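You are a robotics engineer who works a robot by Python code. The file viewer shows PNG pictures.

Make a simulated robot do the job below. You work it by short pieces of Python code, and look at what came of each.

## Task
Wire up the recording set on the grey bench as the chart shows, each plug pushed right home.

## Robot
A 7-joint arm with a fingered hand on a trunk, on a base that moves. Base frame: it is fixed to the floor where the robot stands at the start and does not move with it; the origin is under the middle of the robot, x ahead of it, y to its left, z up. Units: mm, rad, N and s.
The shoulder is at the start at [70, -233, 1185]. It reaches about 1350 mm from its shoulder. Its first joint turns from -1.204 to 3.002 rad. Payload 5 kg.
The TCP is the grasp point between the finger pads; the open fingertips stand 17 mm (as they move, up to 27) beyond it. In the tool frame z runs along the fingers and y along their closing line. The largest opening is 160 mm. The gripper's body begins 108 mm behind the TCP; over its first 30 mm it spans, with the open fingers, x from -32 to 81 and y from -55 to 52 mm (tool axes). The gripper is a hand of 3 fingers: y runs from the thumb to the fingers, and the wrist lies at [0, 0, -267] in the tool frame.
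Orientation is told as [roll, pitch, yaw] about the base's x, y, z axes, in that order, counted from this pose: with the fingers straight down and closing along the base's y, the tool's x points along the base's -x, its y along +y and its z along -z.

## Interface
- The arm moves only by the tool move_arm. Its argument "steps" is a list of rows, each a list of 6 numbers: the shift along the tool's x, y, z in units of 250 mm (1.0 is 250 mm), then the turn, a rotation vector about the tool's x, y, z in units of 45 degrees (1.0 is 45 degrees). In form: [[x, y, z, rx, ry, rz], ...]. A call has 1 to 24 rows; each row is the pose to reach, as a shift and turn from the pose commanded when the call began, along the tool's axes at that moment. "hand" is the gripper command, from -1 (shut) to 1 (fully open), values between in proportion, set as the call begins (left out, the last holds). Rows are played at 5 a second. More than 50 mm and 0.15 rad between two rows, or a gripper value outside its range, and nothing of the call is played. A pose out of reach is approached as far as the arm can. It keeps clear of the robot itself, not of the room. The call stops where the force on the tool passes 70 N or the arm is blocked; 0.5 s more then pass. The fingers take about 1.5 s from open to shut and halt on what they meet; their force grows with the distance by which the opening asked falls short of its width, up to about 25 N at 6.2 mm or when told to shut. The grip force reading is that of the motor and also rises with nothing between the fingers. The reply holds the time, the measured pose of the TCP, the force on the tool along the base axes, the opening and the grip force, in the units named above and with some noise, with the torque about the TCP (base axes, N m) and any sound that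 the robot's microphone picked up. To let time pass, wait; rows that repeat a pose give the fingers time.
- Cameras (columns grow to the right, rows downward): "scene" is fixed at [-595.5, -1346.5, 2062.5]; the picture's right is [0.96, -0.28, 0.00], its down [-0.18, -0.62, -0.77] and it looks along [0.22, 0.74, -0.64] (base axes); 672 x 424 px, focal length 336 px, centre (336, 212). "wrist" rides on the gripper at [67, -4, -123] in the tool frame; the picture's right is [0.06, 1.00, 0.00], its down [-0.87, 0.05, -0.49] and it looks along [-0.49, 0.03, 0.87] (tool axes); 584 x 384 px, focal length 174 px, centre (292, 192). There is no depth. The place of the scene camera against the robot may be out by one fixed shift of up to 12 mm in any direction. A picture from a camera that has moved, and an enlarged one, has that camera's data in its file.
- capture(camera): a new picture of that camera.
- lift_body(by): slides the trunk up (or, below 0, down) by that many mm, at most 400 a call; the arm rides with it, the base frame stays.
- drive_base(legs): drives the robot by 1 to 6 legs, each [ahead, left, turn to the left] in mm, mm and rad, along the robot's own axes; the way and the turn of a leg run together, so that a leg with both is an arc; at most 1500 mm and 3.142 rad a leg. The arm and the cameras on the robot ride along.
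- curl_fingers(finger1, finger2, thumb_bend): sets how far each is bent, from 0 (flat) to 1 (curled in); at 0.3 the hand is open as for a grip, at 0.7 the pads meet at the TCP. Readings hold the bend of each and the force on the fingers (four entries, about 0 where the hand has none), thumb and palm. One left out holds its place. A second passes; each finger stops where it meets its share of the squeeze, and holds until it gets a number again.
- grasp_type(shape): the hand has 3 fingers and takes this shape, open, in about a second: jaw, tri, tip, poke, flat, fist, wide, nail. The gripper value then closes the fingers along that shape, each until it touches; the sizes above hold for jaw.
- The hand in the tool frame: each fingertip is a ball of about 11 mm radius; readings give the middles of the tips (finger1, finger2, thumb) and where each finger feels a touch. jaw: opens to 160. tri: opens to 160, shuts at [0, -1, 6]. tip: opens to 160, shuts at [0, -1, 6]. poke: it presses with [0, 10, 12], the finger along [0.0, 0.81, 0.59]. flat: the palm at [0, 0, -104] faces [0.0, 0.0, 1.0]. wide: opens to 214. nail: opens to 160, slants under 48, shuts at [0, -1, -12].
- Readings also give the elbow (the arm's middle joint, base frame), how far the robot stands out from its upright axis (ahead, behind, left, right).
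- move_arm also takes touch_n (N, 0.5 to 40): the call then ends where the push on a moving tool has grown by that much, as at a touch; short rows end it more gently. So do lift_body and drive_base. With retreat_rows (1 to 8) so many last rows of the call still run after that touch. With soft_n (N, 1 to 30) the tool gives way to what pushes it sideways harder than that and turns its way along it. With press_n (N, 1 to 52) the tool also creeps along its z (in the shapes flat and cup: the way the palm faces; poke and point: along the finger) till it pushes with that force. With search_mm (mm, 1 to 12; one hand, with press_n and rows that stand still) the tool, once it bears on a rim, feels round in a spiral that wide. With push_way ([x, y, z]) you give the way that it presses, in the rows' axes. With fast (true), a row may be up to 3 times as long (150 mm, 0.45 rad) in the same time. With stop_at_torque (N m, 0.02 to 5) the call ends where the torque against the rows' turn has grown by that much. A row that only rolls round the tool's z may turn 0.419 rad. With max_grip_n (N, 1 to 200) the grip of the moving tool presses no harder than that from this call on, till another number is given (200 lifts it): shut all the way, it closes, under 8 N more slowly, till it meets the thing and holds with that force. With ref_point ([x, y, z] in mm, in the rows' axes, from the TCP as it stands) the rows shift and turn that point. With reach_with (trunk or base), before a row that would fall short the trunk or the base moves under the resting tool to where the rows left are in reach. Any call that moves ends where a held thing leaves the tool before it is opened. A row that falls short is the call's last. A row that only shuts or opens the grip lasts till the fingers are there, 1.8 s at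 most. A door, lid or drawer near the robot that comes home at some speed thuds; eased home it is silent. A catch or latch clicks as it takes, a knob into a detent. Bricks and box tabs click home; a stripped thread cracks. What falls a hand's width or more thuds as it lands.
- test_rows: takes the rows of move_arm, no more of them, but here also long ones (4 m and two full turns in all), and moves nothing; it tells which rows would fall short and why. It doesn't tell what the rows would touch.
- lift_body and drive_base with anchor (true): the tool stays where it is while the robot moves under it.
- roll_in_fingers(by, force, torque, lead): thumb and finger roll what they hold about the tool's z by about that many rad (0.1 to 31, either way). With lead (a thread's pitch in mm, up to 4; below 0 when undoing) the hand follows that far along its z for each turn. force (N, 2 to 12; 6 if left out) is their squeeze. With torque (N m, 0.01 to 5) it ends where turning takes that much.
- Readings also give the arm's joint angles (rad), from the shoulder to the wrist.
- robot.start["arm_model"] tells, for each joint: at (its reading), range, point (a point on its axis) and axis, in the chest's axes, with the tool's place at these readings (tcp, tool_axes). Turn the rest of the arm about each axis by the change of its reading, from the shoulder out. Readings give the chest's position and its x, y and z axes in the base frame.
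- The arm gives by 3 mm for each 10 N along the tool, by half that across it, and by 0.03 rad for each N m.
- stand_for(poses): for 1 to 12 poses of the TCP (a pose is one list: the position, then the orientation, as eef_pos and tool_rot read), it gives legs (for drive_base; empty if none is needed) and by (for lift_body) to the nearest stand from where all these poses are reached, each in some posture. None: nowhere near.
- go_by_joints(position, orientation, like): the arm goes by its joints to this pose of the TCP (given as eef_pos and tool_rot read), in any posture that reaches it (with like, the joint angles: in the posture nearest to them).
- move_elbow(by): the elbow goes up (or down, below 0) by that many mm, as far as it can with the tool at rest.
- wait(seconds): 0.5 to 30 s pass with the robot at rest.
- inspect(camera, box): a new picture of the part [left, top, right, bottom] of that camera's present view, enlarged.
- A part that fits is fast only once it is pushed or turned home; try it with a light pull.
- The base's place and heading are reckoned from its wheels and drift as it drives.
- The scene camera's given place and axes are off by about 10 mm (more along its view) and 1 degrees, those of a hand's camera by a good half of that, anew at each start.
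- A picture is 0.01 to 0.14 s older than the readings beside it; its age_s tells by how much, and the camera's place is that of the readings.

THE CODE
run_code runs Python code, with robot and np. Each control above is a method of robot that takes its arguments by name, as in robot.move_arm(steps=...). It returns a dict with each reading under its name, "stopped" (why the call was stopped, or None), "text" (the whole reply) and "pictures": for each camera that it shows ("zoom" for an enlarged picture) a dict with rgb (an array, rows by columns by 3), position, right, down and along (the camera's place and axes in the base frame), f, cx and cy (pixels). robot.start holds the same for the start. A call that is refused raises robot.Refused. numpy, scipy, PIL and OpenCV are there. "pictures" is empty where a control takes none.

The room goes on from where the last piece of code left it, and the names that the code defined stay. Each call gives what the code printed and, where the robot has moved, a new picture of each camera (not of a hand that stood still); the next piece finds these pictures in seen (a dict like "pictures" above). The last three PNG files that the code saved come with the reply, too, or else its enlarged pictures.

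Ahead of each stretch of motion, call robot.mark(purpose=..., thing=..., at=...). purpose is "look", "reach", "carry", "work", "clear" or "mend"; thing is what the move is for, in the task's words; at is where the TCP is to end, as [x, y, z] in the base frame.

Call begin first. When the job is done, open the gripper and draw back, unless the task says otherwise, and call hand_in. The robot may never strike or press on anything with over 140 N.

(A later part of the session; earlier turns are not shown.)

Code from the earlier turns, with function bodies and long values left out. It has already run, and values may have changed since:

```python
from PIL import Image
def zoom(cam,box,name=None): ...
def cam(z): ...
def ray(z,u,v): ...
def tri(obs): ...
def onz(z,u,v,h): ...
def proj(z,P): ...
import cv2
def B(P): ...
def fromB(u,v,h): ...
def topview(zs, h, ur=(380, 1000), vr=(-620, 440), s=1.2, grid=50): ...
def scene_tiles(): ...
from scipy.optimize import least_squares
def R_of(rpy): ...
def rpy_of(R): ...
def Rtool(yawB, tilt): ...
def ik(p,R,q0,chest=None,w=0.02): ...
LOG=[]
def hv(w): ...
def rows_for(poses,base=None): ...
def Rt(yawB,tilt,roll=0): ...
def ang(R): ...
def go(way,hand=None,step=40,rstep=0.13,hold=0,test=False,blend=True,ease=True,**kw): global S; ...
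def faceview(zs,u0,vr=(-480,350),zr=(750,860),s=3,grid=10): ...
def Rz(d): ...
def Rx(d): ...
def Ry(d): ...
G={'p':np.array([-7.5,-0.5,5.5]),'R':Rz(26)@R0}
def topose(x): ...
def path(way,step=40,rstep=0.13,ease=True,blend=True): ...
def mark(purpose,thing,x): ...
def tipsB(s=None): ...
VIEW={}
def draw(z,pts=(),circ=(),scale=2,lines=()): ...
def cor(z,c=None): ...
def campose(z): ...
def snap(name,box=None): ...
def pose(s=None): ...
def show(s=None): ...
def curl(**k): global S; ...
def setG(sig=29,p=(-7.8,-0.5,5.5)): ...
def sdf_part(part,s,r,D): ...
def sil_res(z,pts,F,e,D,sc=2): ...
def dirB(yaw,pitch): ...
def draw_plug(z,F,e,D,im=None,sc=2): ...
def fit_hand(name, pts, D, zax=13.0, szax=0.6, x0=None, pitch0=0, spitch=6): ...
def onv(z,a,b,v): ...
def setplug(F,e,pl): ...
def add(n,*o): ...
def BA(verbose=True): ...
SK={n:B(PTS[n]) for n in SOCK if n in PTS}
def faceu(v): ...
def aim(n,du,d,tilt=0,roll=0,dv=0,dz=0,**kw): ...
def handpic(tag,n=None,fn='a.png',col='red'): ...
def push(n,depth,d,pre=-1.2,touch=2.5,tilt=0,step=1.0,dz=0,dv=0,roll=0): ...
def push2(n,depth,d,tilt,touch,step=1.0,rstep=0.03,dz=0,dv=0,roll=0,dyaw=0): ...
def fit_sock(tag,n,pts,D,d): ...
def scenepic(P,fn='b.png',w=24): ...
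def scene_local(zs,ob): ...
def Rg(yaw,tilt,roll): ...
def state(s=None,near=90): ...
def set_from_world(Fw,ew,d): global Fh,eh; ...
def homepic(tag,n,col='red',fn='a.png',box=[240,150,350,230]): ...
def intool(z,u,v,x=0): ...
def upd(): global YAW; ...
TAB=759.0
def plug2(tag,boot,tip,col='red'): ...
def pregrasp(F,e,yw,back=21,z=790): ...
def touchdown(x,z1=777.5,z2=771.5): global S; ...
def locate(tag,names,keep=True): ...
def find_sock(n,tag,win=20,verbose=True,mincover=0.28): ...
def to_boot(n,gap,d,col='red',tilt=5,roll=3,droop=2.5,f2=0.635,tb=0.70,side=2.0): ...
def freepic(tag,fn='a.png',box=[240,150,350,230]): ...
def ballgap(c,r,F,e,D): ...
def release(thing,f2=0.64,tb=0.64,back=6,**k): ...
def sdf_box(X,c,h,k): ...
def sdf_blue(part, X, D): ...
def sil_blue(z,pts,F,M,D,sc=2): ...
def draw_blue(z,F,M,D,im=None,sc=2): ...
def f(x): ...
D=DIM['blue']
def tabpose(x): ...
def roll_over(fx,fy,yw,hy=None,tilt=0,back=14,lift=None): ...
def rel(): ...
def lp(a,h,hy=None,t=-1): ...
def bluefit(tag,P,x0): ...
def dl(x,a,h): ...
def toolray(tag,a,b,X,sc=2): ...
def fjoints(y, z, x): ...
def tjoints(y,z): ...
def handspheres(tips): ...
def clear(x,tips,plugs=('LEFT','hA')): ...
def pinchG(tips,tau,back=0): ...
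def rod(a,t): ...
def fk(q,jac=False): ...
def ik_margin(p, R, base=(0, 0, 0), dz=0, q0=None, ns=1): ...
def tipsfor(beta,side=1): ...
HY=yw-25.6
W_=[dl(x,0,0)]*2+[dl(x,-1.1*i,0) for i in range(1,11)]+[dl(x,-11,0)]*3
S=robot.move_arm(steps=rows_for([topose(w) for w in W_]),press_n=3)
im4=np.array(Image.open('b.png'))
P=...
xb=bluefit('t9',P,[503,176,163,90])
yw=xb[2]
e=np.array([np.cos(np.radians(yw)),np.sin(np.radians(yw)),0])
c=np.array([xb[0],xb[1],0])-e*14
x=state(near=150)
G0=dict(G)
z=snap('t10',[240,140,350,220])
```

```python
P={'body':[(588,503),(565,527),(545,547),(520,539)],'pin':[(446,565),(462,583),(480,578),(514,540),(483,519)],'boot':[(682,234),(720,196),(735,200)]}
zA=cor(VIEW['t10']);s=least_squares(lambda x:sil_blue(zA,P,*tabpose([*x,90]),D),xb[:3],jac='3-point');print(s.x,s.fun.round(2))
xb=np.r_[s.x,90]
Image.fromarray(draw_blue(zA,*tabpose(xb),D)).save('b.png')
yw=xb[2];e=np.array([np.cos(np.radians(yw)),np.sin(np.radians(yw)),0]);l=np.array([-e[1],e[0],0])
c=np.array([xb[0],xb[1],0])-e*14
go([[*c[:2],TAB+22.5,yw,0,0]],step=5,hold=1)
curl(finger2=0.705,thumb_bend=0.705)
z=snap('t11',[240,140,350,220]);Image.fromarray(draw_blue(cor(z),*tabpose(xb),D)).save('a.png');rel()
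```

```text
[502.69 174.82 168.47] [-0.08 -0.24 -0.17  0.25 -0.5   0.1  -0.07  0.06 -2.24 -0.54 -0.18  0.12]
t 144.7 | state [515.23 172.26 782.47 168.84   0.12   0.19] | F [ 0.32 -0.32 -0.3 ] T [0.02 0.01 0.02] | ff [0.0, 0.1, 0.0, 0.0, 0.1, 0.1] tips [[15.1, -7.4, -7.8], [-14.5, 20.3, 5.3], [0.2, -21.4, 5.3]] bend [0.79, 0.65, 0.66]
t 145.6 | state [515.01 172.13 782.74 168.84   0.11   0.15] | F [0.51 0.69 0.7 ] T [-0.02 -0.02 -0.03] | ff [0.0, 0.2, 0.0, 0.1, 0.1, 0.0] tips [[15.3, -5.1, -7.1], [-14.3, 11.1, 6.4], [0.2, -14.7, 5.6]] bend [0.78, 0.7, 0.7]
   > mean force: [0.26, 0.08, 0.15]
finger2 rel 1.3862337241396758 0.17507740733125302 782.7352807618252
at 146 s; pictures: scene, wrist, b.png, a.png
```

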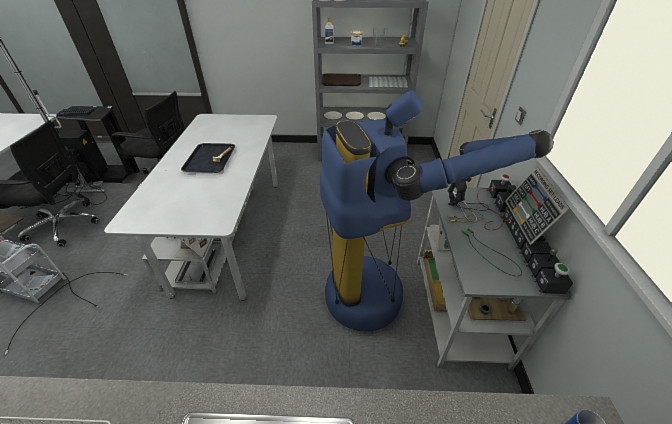

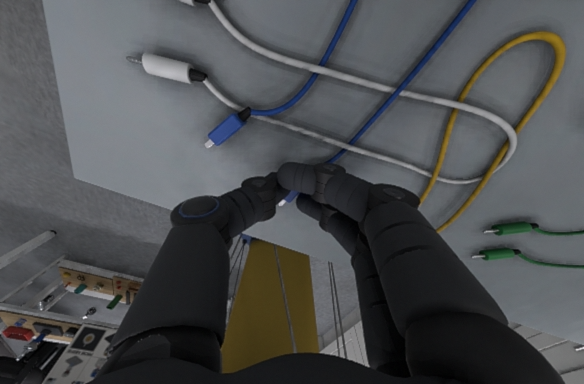

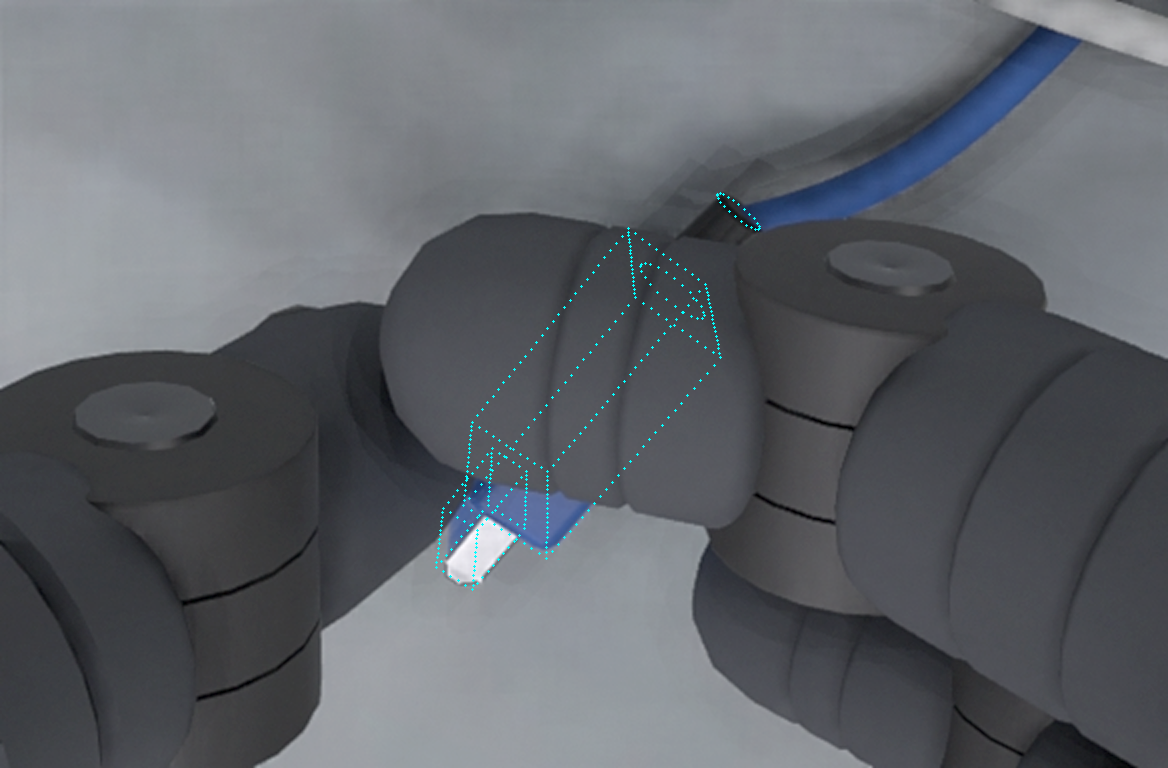

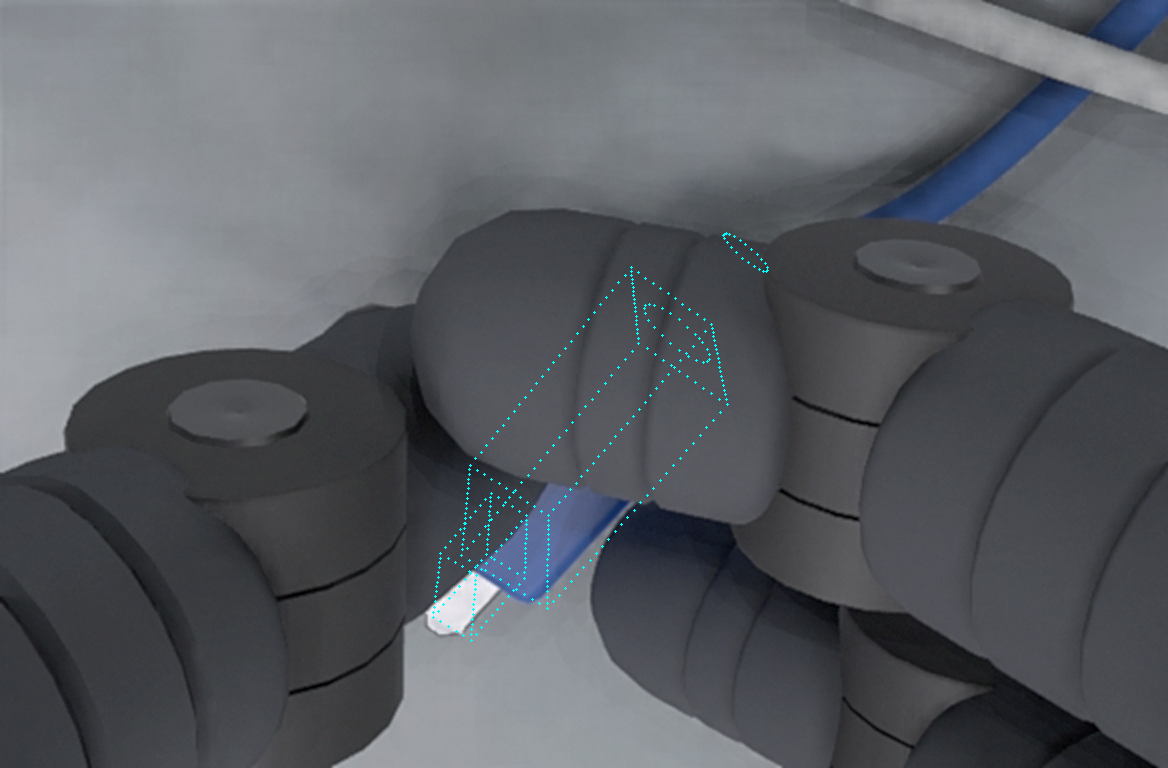

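```python
x=state(near=150);x[2]-=1.5
go([x],step=2,ease=False)
curl(finger2=0.725,thumb_bend=0.72)
z=snap('t12',[240,140,350,220]);Image.fromarray(draw_blue(cor(z),*tabpose(xb),D)).save('a.png');rel()
```

```text
t 146.3 | state [515.54 171.54 781.18 168.91   0.19   0.11] | F [-0.25 -0.19  1.3 ] T [-0.02  0.    0.02] | ff [0.1, 1.1, 0.0, 0.0, 0.0, 0.0] tips [[15.3, -5.1, -7.1], [-14.9, 10.5, 5.7], [0.2, -14.7, 5.6]] bend [0.78, 0.7, 0.7]
   > touch: [-, [-9.7, 4.1, 10.3], -]
t 147.6 | state [515.34 172.52 782.37 168.78   0.27   0.1 ] | F [ 0.13 -0.38  4.7 ] T [-0.03  0.08  0.01] | ff [0.0, 9.4, 0.0, 0.0, 18.1, 0.0] tips [[15.7, -3.2, -6.5], [-14.6, 6.4, 5.2], [-0.4, -11.3, 3.8]] bend [0.77, 0.72, 0.7]
   > mean force: [-0.3, -0.31, 2.2]
   > touch: [-, [-10.4, 3.4, 14.5], [1.5, -8.1, 6.9]]
finger2 rel 1.1447329914278086 -0.2773032005821149 782.3652583765812
at 148 s; pictures: scene, wrist, a.png
```

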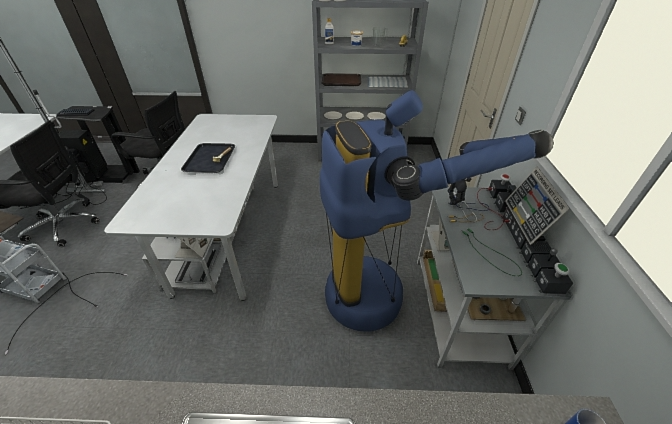

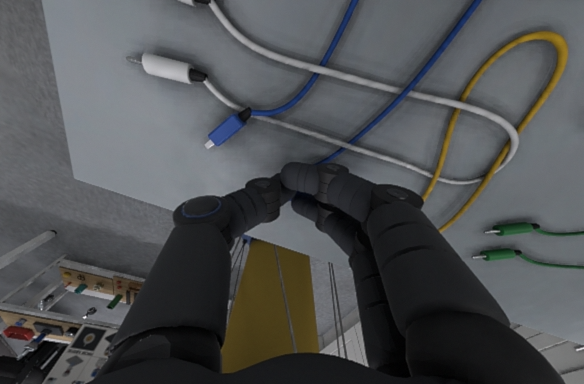

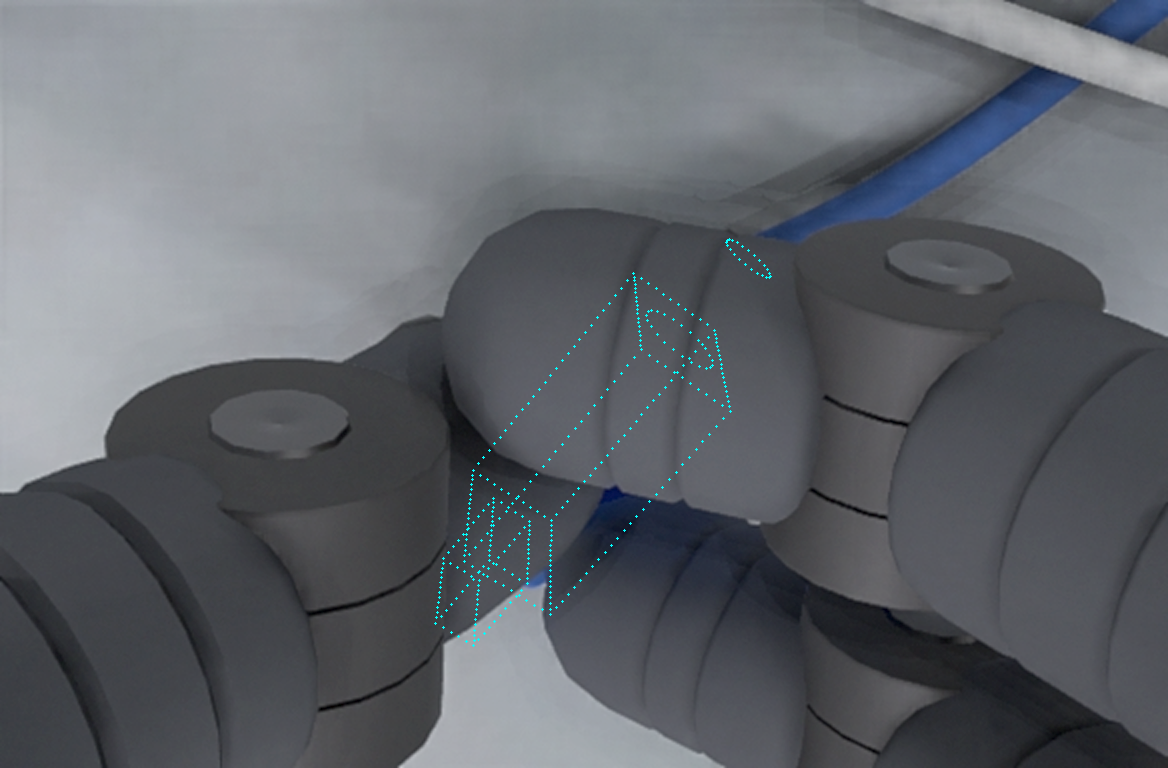

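```python
zs=scenepic([515,172,772],'b.png',w=14)
z=snap('t12b',[270,165,330,215]);Image.fromarray(np.clip(255*(draw(z)/255.)**0.7,0,255).astype(np.uint8)).save('a.png')
```

```text
at 148 s; pictures: b.png, a.png
```

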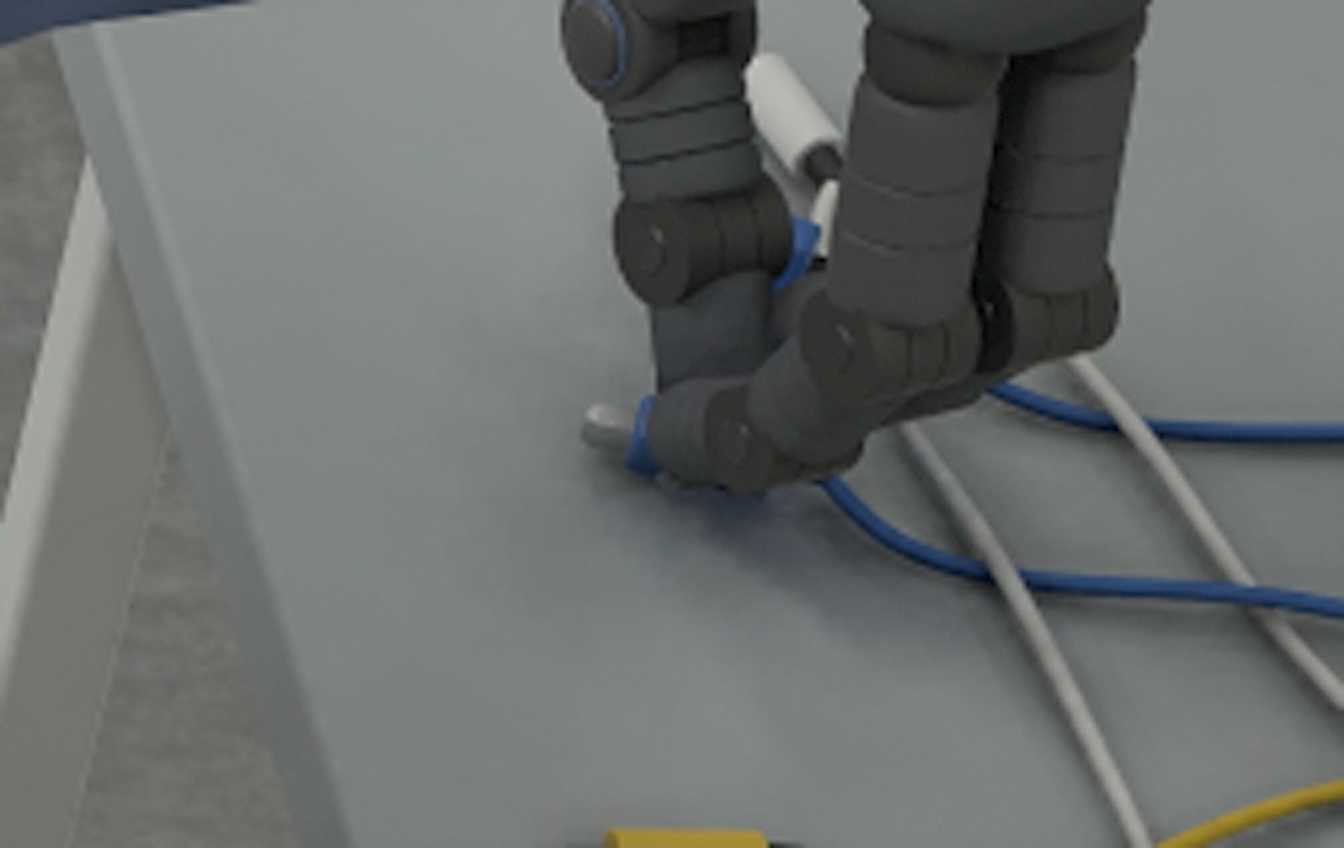

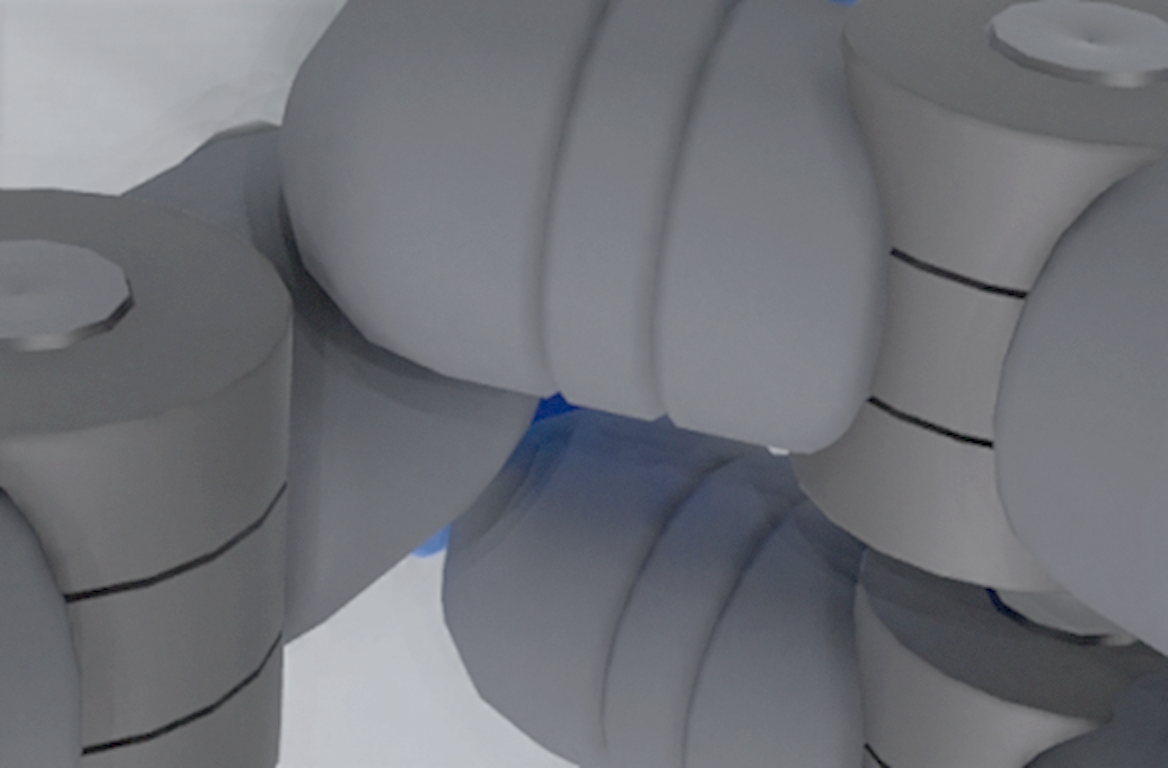

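```python
mark('work','blue plug (tip it onto its flat side)',state(near=150))
curl(finger2=0.6,finger1=0.5)
z=snap('t13',[240,140,350,220]);Image.fromarray(draw(z)).save('a.png');rel()
zs=scenepic([515,172,772],'b.png',w=14)
```

```text
t 148.9 | state [515.48 171.52 780.82 168.89   0.06   0.21] | F [0.73 0.35 0.1 ] T [ 0.01 -0.01  0.05] | ff [1.1, 0.4, 0.0, 0.0, 0.0, 0.0] tips [[14.6, 44.6, 9.2], [-15.2, 42.1, 9.4], [-0.1, -8.5, 3.7]] bend [0.52, 0.54, 0.72]
   > mean force: [0.13, 0.25, 2.21]
   > touch: [[6.6, 46.4, 15.1], [-5.5, 38.0, 10.8], -]
finger2 rel 0.804284460008053 0.6725748558926115 780.8173159743928
at 149 s; pictures: scene, wrist, a.png, b.png
```

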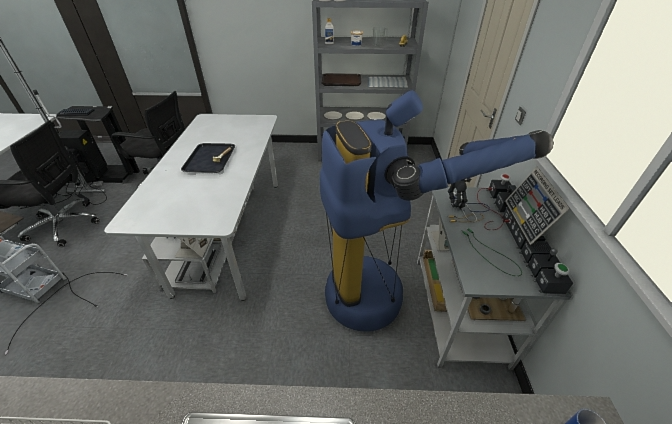

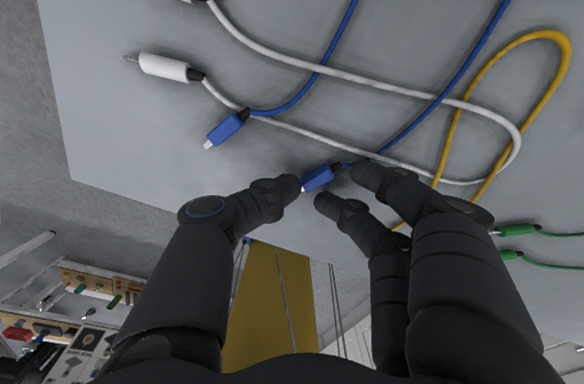

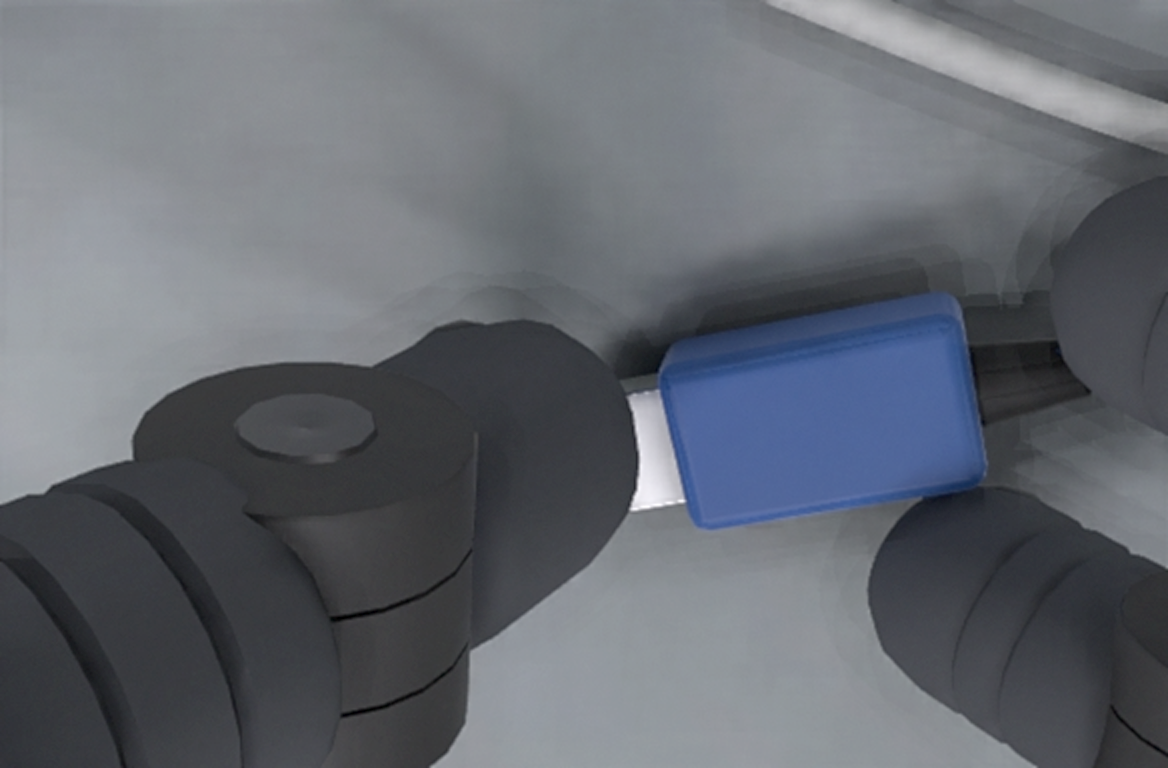

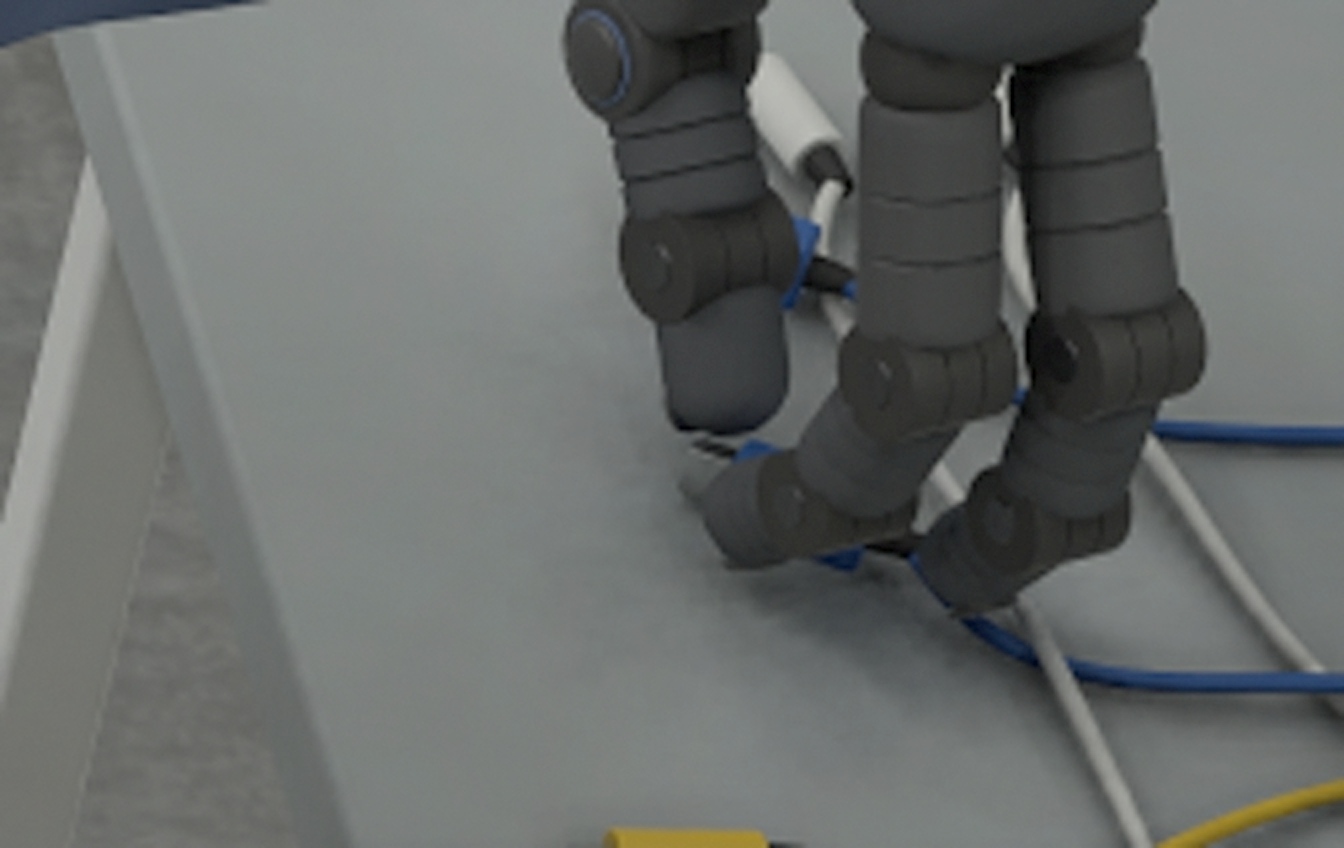

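```python
def fullfit(tag,P,x0,prior=None,d=None):
    zA=cor(VIEW[tag])
    if d is not None:zA['position']=zA['position']+fromB(*d)
    un=lambda x:(fromB(*x[:3]),Rg(x[3],x[4],0)@Rx(x[5]))
    def f(x):
        r=sil_blue(zA,P,*un(x),D)/0.15
        return r if prior is None else np.r_[r,prior(x)]
    s=least_squares(f,x0,jac='3-point',x_scale=[1,1,1,2,2,2],diff_step=None)
    sd=np.sqrt(np.diag(np.linalg.inv(s.jac.T@s.jac)));F,M=un(s.x)
    cs=np.array([B(F+M@np.array([a,b,c_]))[2]-TAB for a in (0,-D['L']) for b in (-D['w']/2,D['w']/2) for c_ in (-D['t']/2,D['t']/2)])
    print(tag,s.x,'sd',sd,'rms',np.sqrt(np.mean(s.fun**2))*0.15,'corner heights',cs.round(1))
    Image.fromarray(draw_blue(zA,F,M,D)).save('b.png');return s.x
P={'body':[(668,350),(800,318),(930,293),(958,305),(975,390),(986,470),(960,490),(830,510),(708,529),(688,505),(660,380)],'pin':[(630,392),(655,389),(635,511),(680,504)],'boot':[(1000,341),(1055,342),(1085,393),(1000,420)]}
xf=fullfit('t13',P,[515,160,765,135,0,0]);xf=fullfit('t13',P,[515,160,768,135,-10,30])
print(tipsB())
z=snap('t13b',[290,130,430,222]);Image.fromarray(draw(z)).save('a.png')
```

```text
t13 [520.8  163.97 768.76 126.38   2.38  11.98] sd [0.18 0.17 0.44 0.29 0.35 0.99] rms 0.5029529415912392 corner heights [ 3.  12.8  6.7 16.5  1.9 11.7  5.6 15.4]
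t13 [519.3  162.17 763.98 132.8  -10.58   8.47] sd [0.18 0.18 0.43 0.34 0.45 1.23] rms 0.4169856509325015 corner heights [-1.2  8.6  1.4 11.1  3.8 13.5  6.4 16.1]
[[552.72 138.09 777.27]
 [524.14 129.3  777.14]
 [519.3  181.9  782.68]]
at 149 s; pictures: b.png, a.png
```

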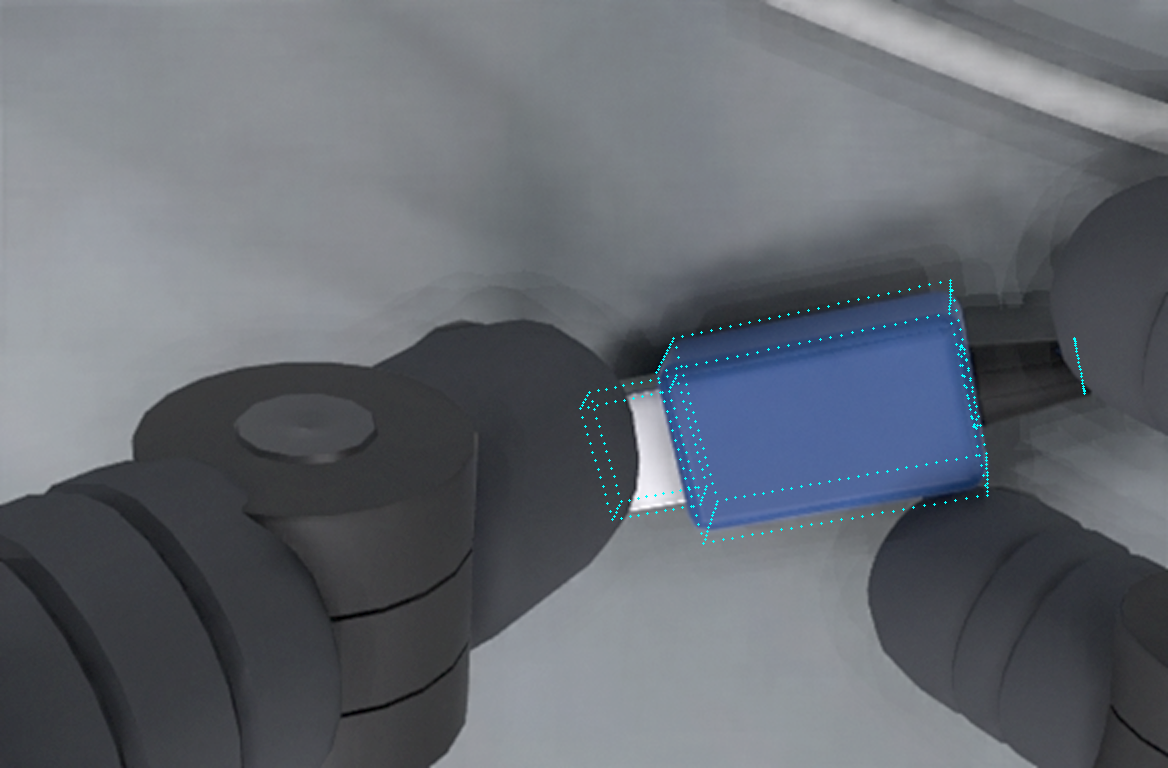

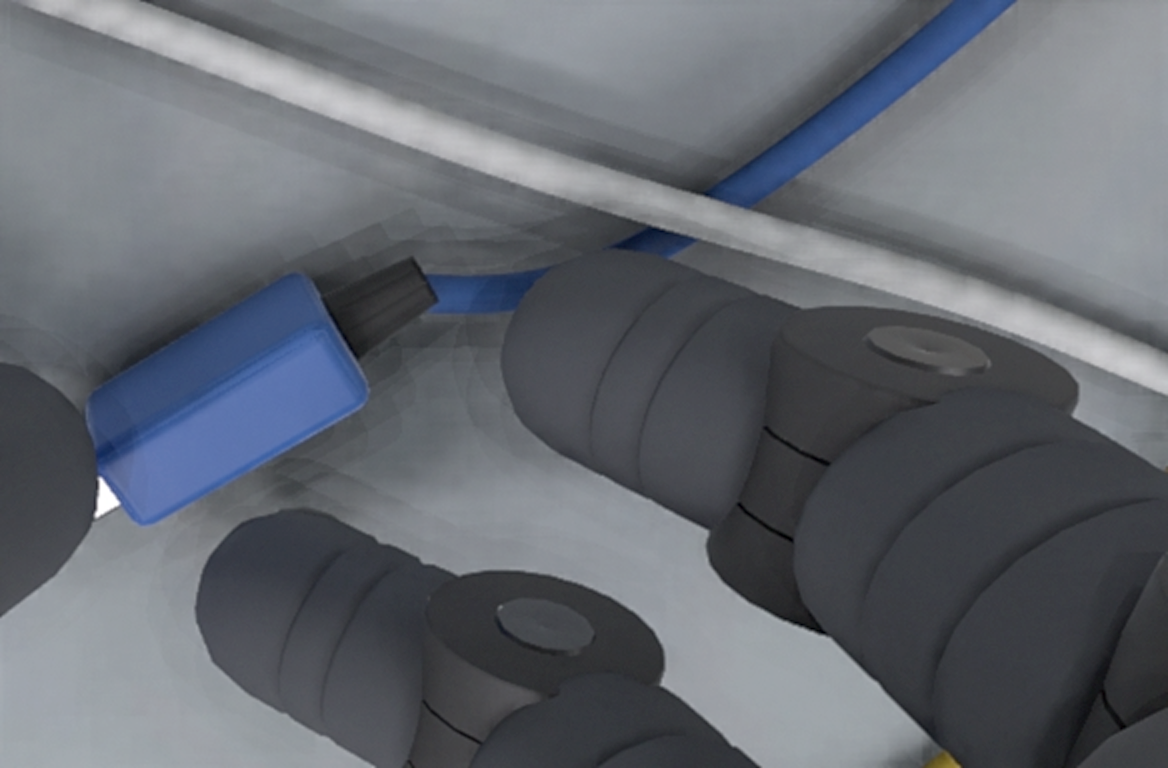

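```python
print([k for k in VIEW if not any(k.endswith(n) for n in SK)])
ims=[]
for s in LOG:
    if s['t'] in (16.2,19.3,22.4,64.3,67.8,71.5,88.7,49.2) and s['pictures'].get('wrist') is not None:
        im=s['pictures']['wrist']['rgb'][40:240,200:500];im=cv2.resize(np.ascontiguousarray(im),None,fx=1.5,fy=1.5,interpolation=cv2.INTER_CUBIC)
        im=np.clip(255*(im/255.)**0.7,0,255).astype(np.uint8);cv2.putText(im,str(s['t']),(5,20),0,0.7,(255,255,0),2);ims.append(im)
while len(ims)<9: ims.append(np.zeros_like(ims[0]))
Image.fromarray(np.vstack([np.hstack(ims[i:i+3]) for i in (0,3,6)])).save('a.png')
Image.fromarray(draw(snap('now3'))).save('b.png')
```

```text
['w1', 'w2', 'w3', 'w4', 'w5', 'w6', 'w7', 'w8', 'p1', 'p2', 'f2', 'p3', 'p4', 'p5', 'p6', 'h1', 'h2', 'h3', 'i1', 'i2', 'i2p', 'i3', 'i3p', 'i4', 'i4p', 'i5', 'i5p', 'i6', 'i6p', 'i7', 'i7p', 'i8', 'i8p', 'i9', 'i9p', 'i10', 'i10p', 'i11', 'i11p', 'i12', 'i12p', 'i13', 'i13p', 'i14', 'i14p', 'i15', 'i15p', 'r1', 'r2', 'r3', 'r4', 'r5', 'L1', 'L1p', 'L1b', 'L2', 'L2p', 'L3', 'L3p', 'L4', 'L4p', 'L5', 'L5p', 'L6', 'L6p', 'L7', 'L7p', 'L8', 'L8p', 'L9', 'L9p', 'L10', 'L10p', 'L11', 'L11p', 'L12', 'b1', 'b2', 'b3', 'b4', 'b5', 'b6', 'b7', 'b8', 'b9', 'b10', 'now', 't1', 't2', 't3', 't4', 't5', 't5b', 't6', 't7', 'now2', 't8', 't9', 't10', 't11', 't12', 't12b', 't13', 't13b']
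Traceback (most recent call last):
  File "code115", line 7, in <module>
    while len(ims)<9: ims.append(np.zeros_like(ims[0]))
                                               ~~~^^^
IndexError: list index out of range
at 149 s; pictures: none, as the robot has not moved
```

```python
ims=[]
for k in ['p4','h1','i1','i3','i15','r1','r4','L1','L12']:
    v=VIEW[k];im=v['rgb']
    if v['f']<200: im=im[20:260,170:530]
    im=cv2.resize(np.ascontiguousarray(im),(450,300),interpolation=cv2.INTER_CUBIC)
    im=np.clip(255*(im/255.)**0.7,0,255).astype(np.uint8);cv2.putText(im,k,(5,20),0,0.7,(255,255,0),2);ims.append(im)
Image.fromarray(np.vstack([np.hstack(ims[i:i+3]) for i in (0,3,6)])).save('a.png')
Image.fromarray(draw(snap('now3'))).save('b.png');print(robot.capture(camera='wrist')['t'])
```

```text
Traceback (most recent call last):
  File "code116", line 8, in <module>
    Image.fromarray(draw(snap('now3'))).save('b.png');print(robot.capture(camera='wrist')['t'])
                                                            ~~~~~~~~~~~~~~~~~~~~~~~~~~~~~^^^^^
KeyError: 't'
at 149 s; pictures: a.png, b.png
```

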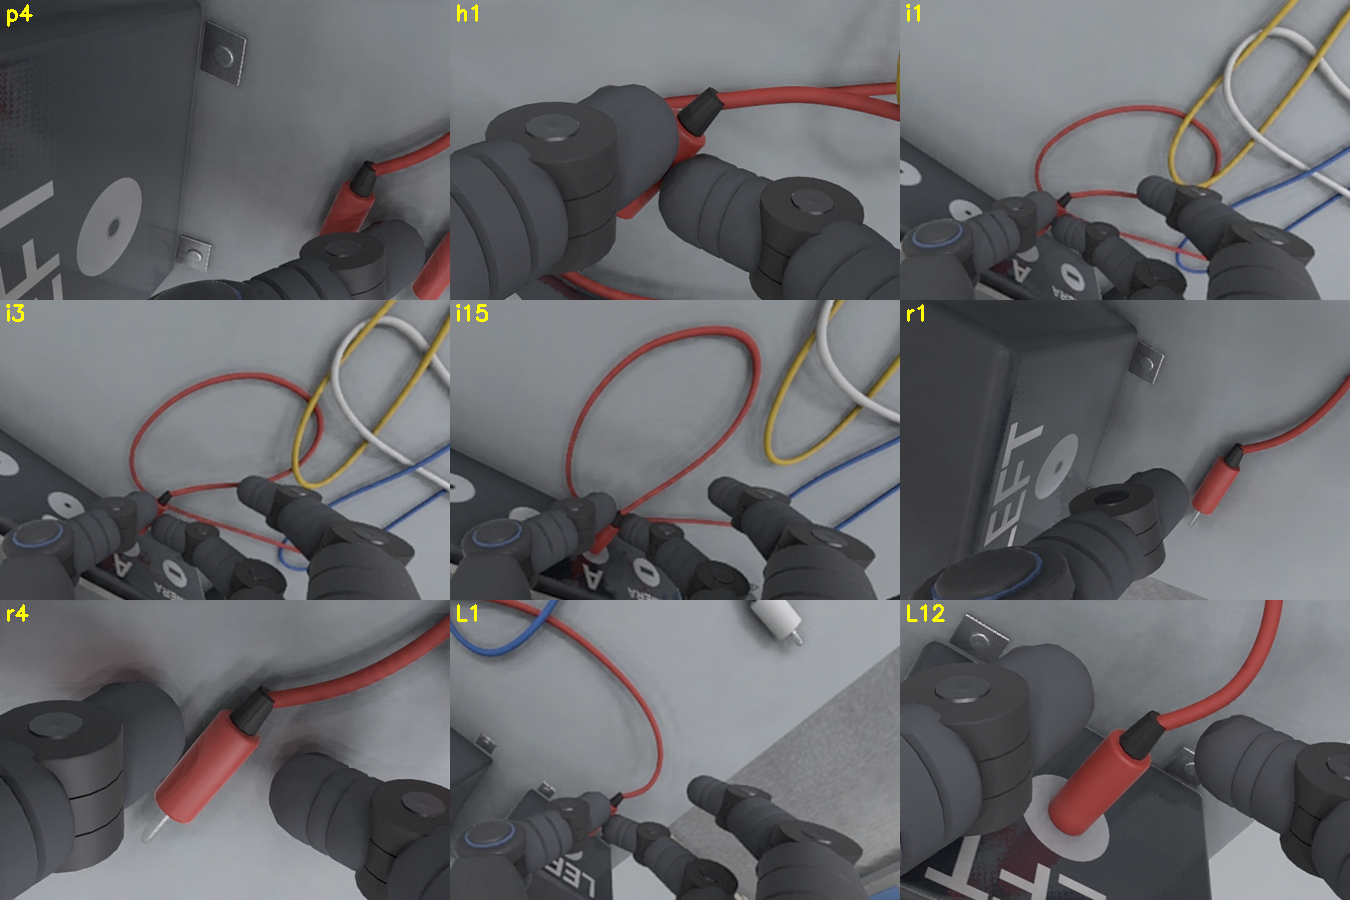

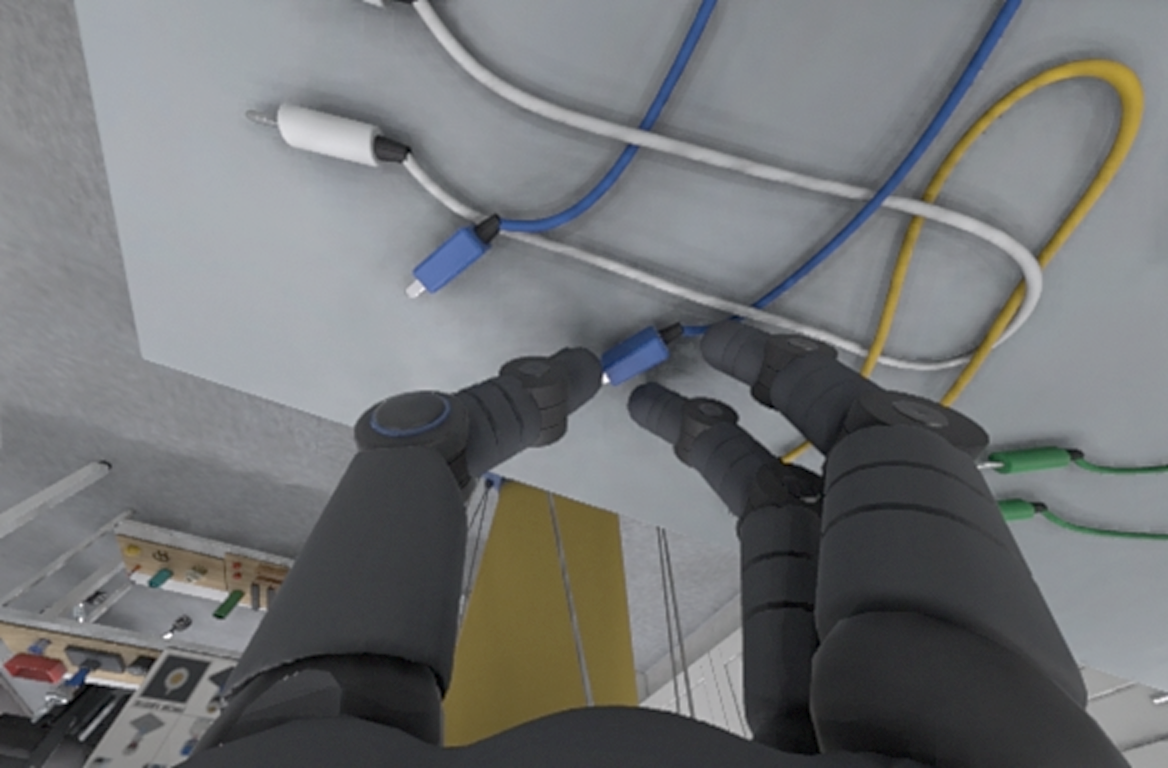

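```python
def ztip(y): return np.interp(y,[-40,-18,-7.4,-0.6,3.6,7.3,13,23],[-45,-18,-7.8,-1.4,1.8,4,6,6.3])
def tipsA(beta,y1,pair=1):
    dz=30*np.sin(np.radians(beta));dy=np.sqrt(900-225-dz*dz);ys=np.linspace(-18,13,200);yf=np.interp(5.3-dz,ztip(ys),ys)
    f=[0,yf,5.3-dz];o=[0,y1,ztip(y1)]
    return [[15,*o[1:]],[-15,*f[1:]],[0,yf-dy,5.3]] if pair==1 else [[15,*f[1:]],[-15,*o[1:]],[0,yf-dy,5.3]]
Gsave=dict(G)
for pair in (1,0):
 for beta in (15,25):
  for tau in (0,15,30):
    tp=tipsA(beta,-18,pair)
    G['p'],G['R']=pinchG([tp[0],tp[pair],tp[2]],tau)
    pc=clear([544,241,773.5,149,0,0],tp)['table']
    o=[]
    for n in ('hCAM','CAM'):
        k=SK[n];x=[k[0]-26,k[1]-5,k[2],0,0,90];r=clear(x,tp,plugs=('hA',))
        m,j,er,q,el=ik_margin(*topose(x),q0=np.array([2,0.3,-1.8,1.8,-0.3,0,0.7]));o.append((r,round(m,2),j))
    print('pair',pair,'beta',beta,'tau',tau,np.round(tp[pair][1:]),'pick',pc,'| hCAM',o[0],'| CAM',o[1][0]['box'],o[1][1:])
G.update(Gsave)
```

```text
pair 1 beta 15 tau 0 [-2. -2.] pick (2.5, 'th0') | hCAM ({'table': (-2.7, 'th1'), 'box': (-11.9, 'palm'), 'hA': (-2.7, 'th1'), 'chart': (-1.1, 'wrist')}, np.float64(0.61), 4) | CAM (-10.8, 'palm') (np.float64(0.64), 4)
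pair 1 beta 15 tau 15 [-2. -2.] pick (2.1, 'f21') | hCAM ({'table': (-2.7, 'th1'), 'box': (8.8, 'th2'), 'hA': (-3.0, 'th1'), 'chart': (27.1, 'f21')}, np.float64(0.47), 4) | CAM (11.5, 'th1') (np.float64(0.49), 4)
pair 1 beta 15 tau 30 [-2. -2.] pick (-3.5, 'f10') | hCAM ({'table': (-2.7, 'th1'), 'box': (14.4, 'th0'), 'hA': (-2.7, 'th1'), 'chart': (26.8, 'f21')}, np.float64(0.36), 4) | CAM (14.0, 'th0') (np.float64(0.39), 4)
pair 1 beta 25 tau 0 [-7. -7.] pick (-2.6, 'f21') | hCAM ({'table': (10.7, 'th1'), 'box': (-10.2, 'palm'), 'hA': (-12.2, 'th1'), 'chart': (-7.7, 'palm')}, np.float64(0.06), 1) | CAM (-9.1, 'palm') (np.float64(0.59), 4)
pair 1 beta 25 tau 15 [-7. -7.] pick (-6.2, 'f21') | hCAM ({'table': (10.7, 'th1'), 'box': (8.9, 'th2'), 'hA': (-12.0, 'th1'), 'chart': (20.0, 'palm')}, np.float64(0.07), 1) | CAM (11.6, 'th1') (np.float64(0.46), 4)
pair 1 beta 25 tau 30 [-7. -7.] pick (-9.6, 'f11') | hCAM ({'table': (10.7, 'th1'), 'box': (14.4, 'th0'), 'hA': (-12.2, 'th1'), 'chart': (23.5, 'f20')}, np.float64(0.32), 4) | CAM (14.0, 'th0') (np.float64(0.38), 4)
pair 0 beta 15 tau 0 [-2. -2.] pick (2.5, 'th0') | hCAM ({'table': (-2.7, 'th1'), 'box': (-26.0, 'wrist'), 'hA': (-2.7, 'th1'), 'chart': (-29.5, 'f21')}, np.float64(0.67), 4) | CAM (-25.2, 'wrist') (np.float64(0.69), 4)
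pair 0 beta 15 tau 15 [-2. -2.] pick (2.5, 'th0') | hCAM ({'table': (-2.7, 'th1'), 'box': (-19.7, 'f21'), 'hA': (-2.1, 'th1'), 'chart': (-19.8, 'f21')}, np.float64(0.53), 4) | CAM (-20.0, 'f21') (np.float64(0.54), 4)
pair 0 beta 15 tau 30 [-2. -2.] pick (2.5, 'th0') | hCAM ({'table': (-2.7, 'th1'), 'box': (-11.1, 'f21'), 'hA': (-2.3, 'f20'), 'chart': (-9.1, 'f21')}, np.float64(0.4), 4) | CAM (-10.3, 'f21') (np.float64(0.43), 4)
pair 0 beta 25 tau 0 [-7. -7.] pick (-2.6, 'f11') | hCAM ({'table': (10.7, 'th1'), 'box': (-25.7, 'f21'), 'hA': (-12.2, 'th1'), 'chart': (-30.8, 'f22')}, np.float64(0.04), 1) | CAM (-26.0, 'f21') (np.float64(0.57), 3)
pair 0 beta 25 tau 15 [-7. -7.] pick (1.2, 'f10') | hCAM ({'table': (10.7, 'th1'), 'box': (-21.4, 'f21'), 'hA': (-11.1, 'th1'), 'chart': (-23.5, 'f21')}, np.float64(0.5), 4) | CAM (-21.8, 'f21') (np.float64(0.53), 4)
pair 0 beta 25 tau 30 [-7. -7.] pick (2.5, 'th0') | hCAM ({'table': (10.7, 'th1'), 'box': (-16.9, 'f21'), 'hA': (-3.0, 'th1'), 'chart': (-14.7, 'f21')}, np.float64(0.38), 4) | CAM (-17.2, 'f21') (np.float64(0.42), 4)
at 149 s; pictures: none, as the robot has not moved
```

```python
P={'body':[(88,405),(190,338),(295,272),(310,280),(368,392),(362,408),(255,468),(148,524),(130,515),(105,478)],'pin':[(97,517),(118,507)],'boot':[(340,292),(412,258),(437,298),(365,353)]}
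xb=bluefit('t13b',P,[517,163,135,90])
```

```text
t13b [520.94 166.07 146.28  24.34] rms 0.7890435920294313 finger2 rel [ 7.6  -1.48 21.73] thumb rel [ 10.18 -12.23  23.59]
at 149 s; pictures: b.png
```

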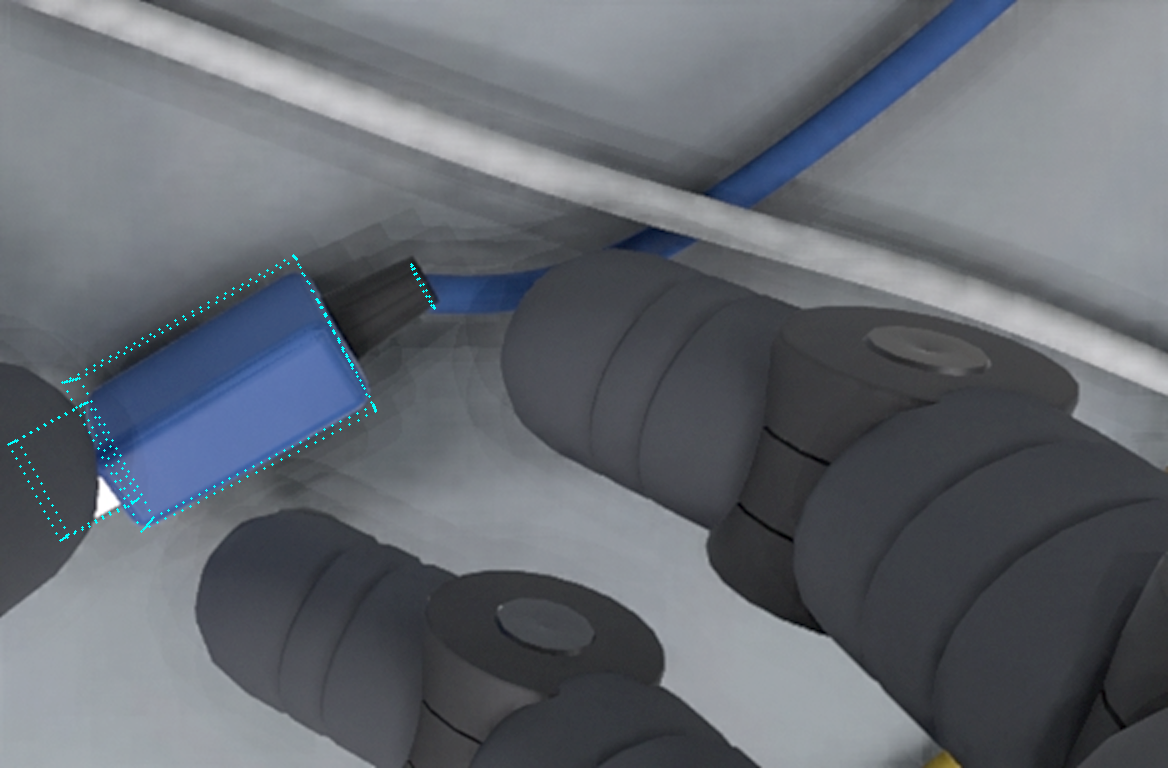

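```python
zA=cor(VIEW['t13b'])
for r0 in (90,80,70,60):
    s=least_squares(lambda x:sil_blue(zA,P,*tabpose([*x,r0]),D),[521,166,146],jac='3-point');print(r0,s.x,np.sqrt(np.mean(s.fun**2)))
    if r0==80: x0=[*s.x,r0]
xb=bluefit('t13b',P,x0)
```

```text
90 [520.78 165.48 148.48] 0.2398003565184054
80 [521.23 166.18 147.76] 0.5166496957200151
70 [521.58 166.66 147.07] 0.7218674693702343
60 [521.59 166.94 145.95] 0.8275070126049019
t13b [520.77 165.45 148.62  91.28] rms 0.230549956743152 finger2 rel [ 7.7  -2.41 21.73] thumb rel [  9.84 -13.25  23.59]
at 149 s; pictures: b.png
```

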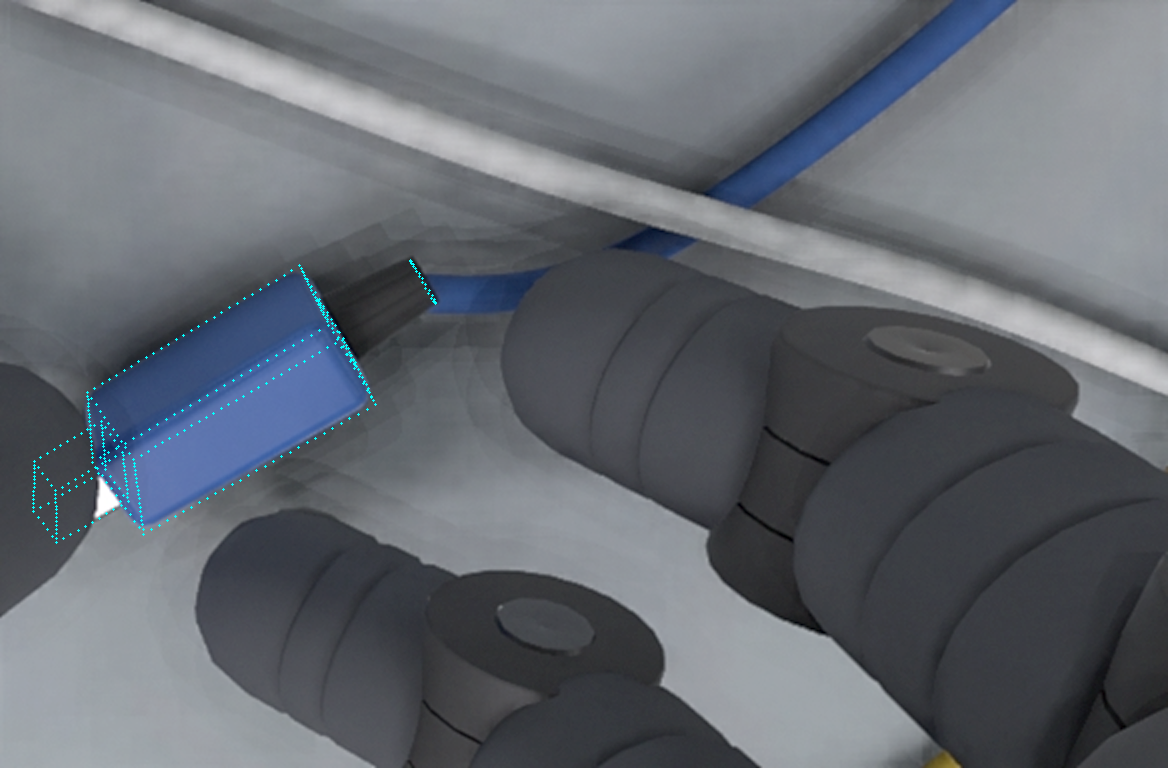

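```python
z=snap('wa',[115,25,225,98]);Image.fromarray(draw(z)).save('a.png')
```

```text
at 149 s; pictures: a.png
```

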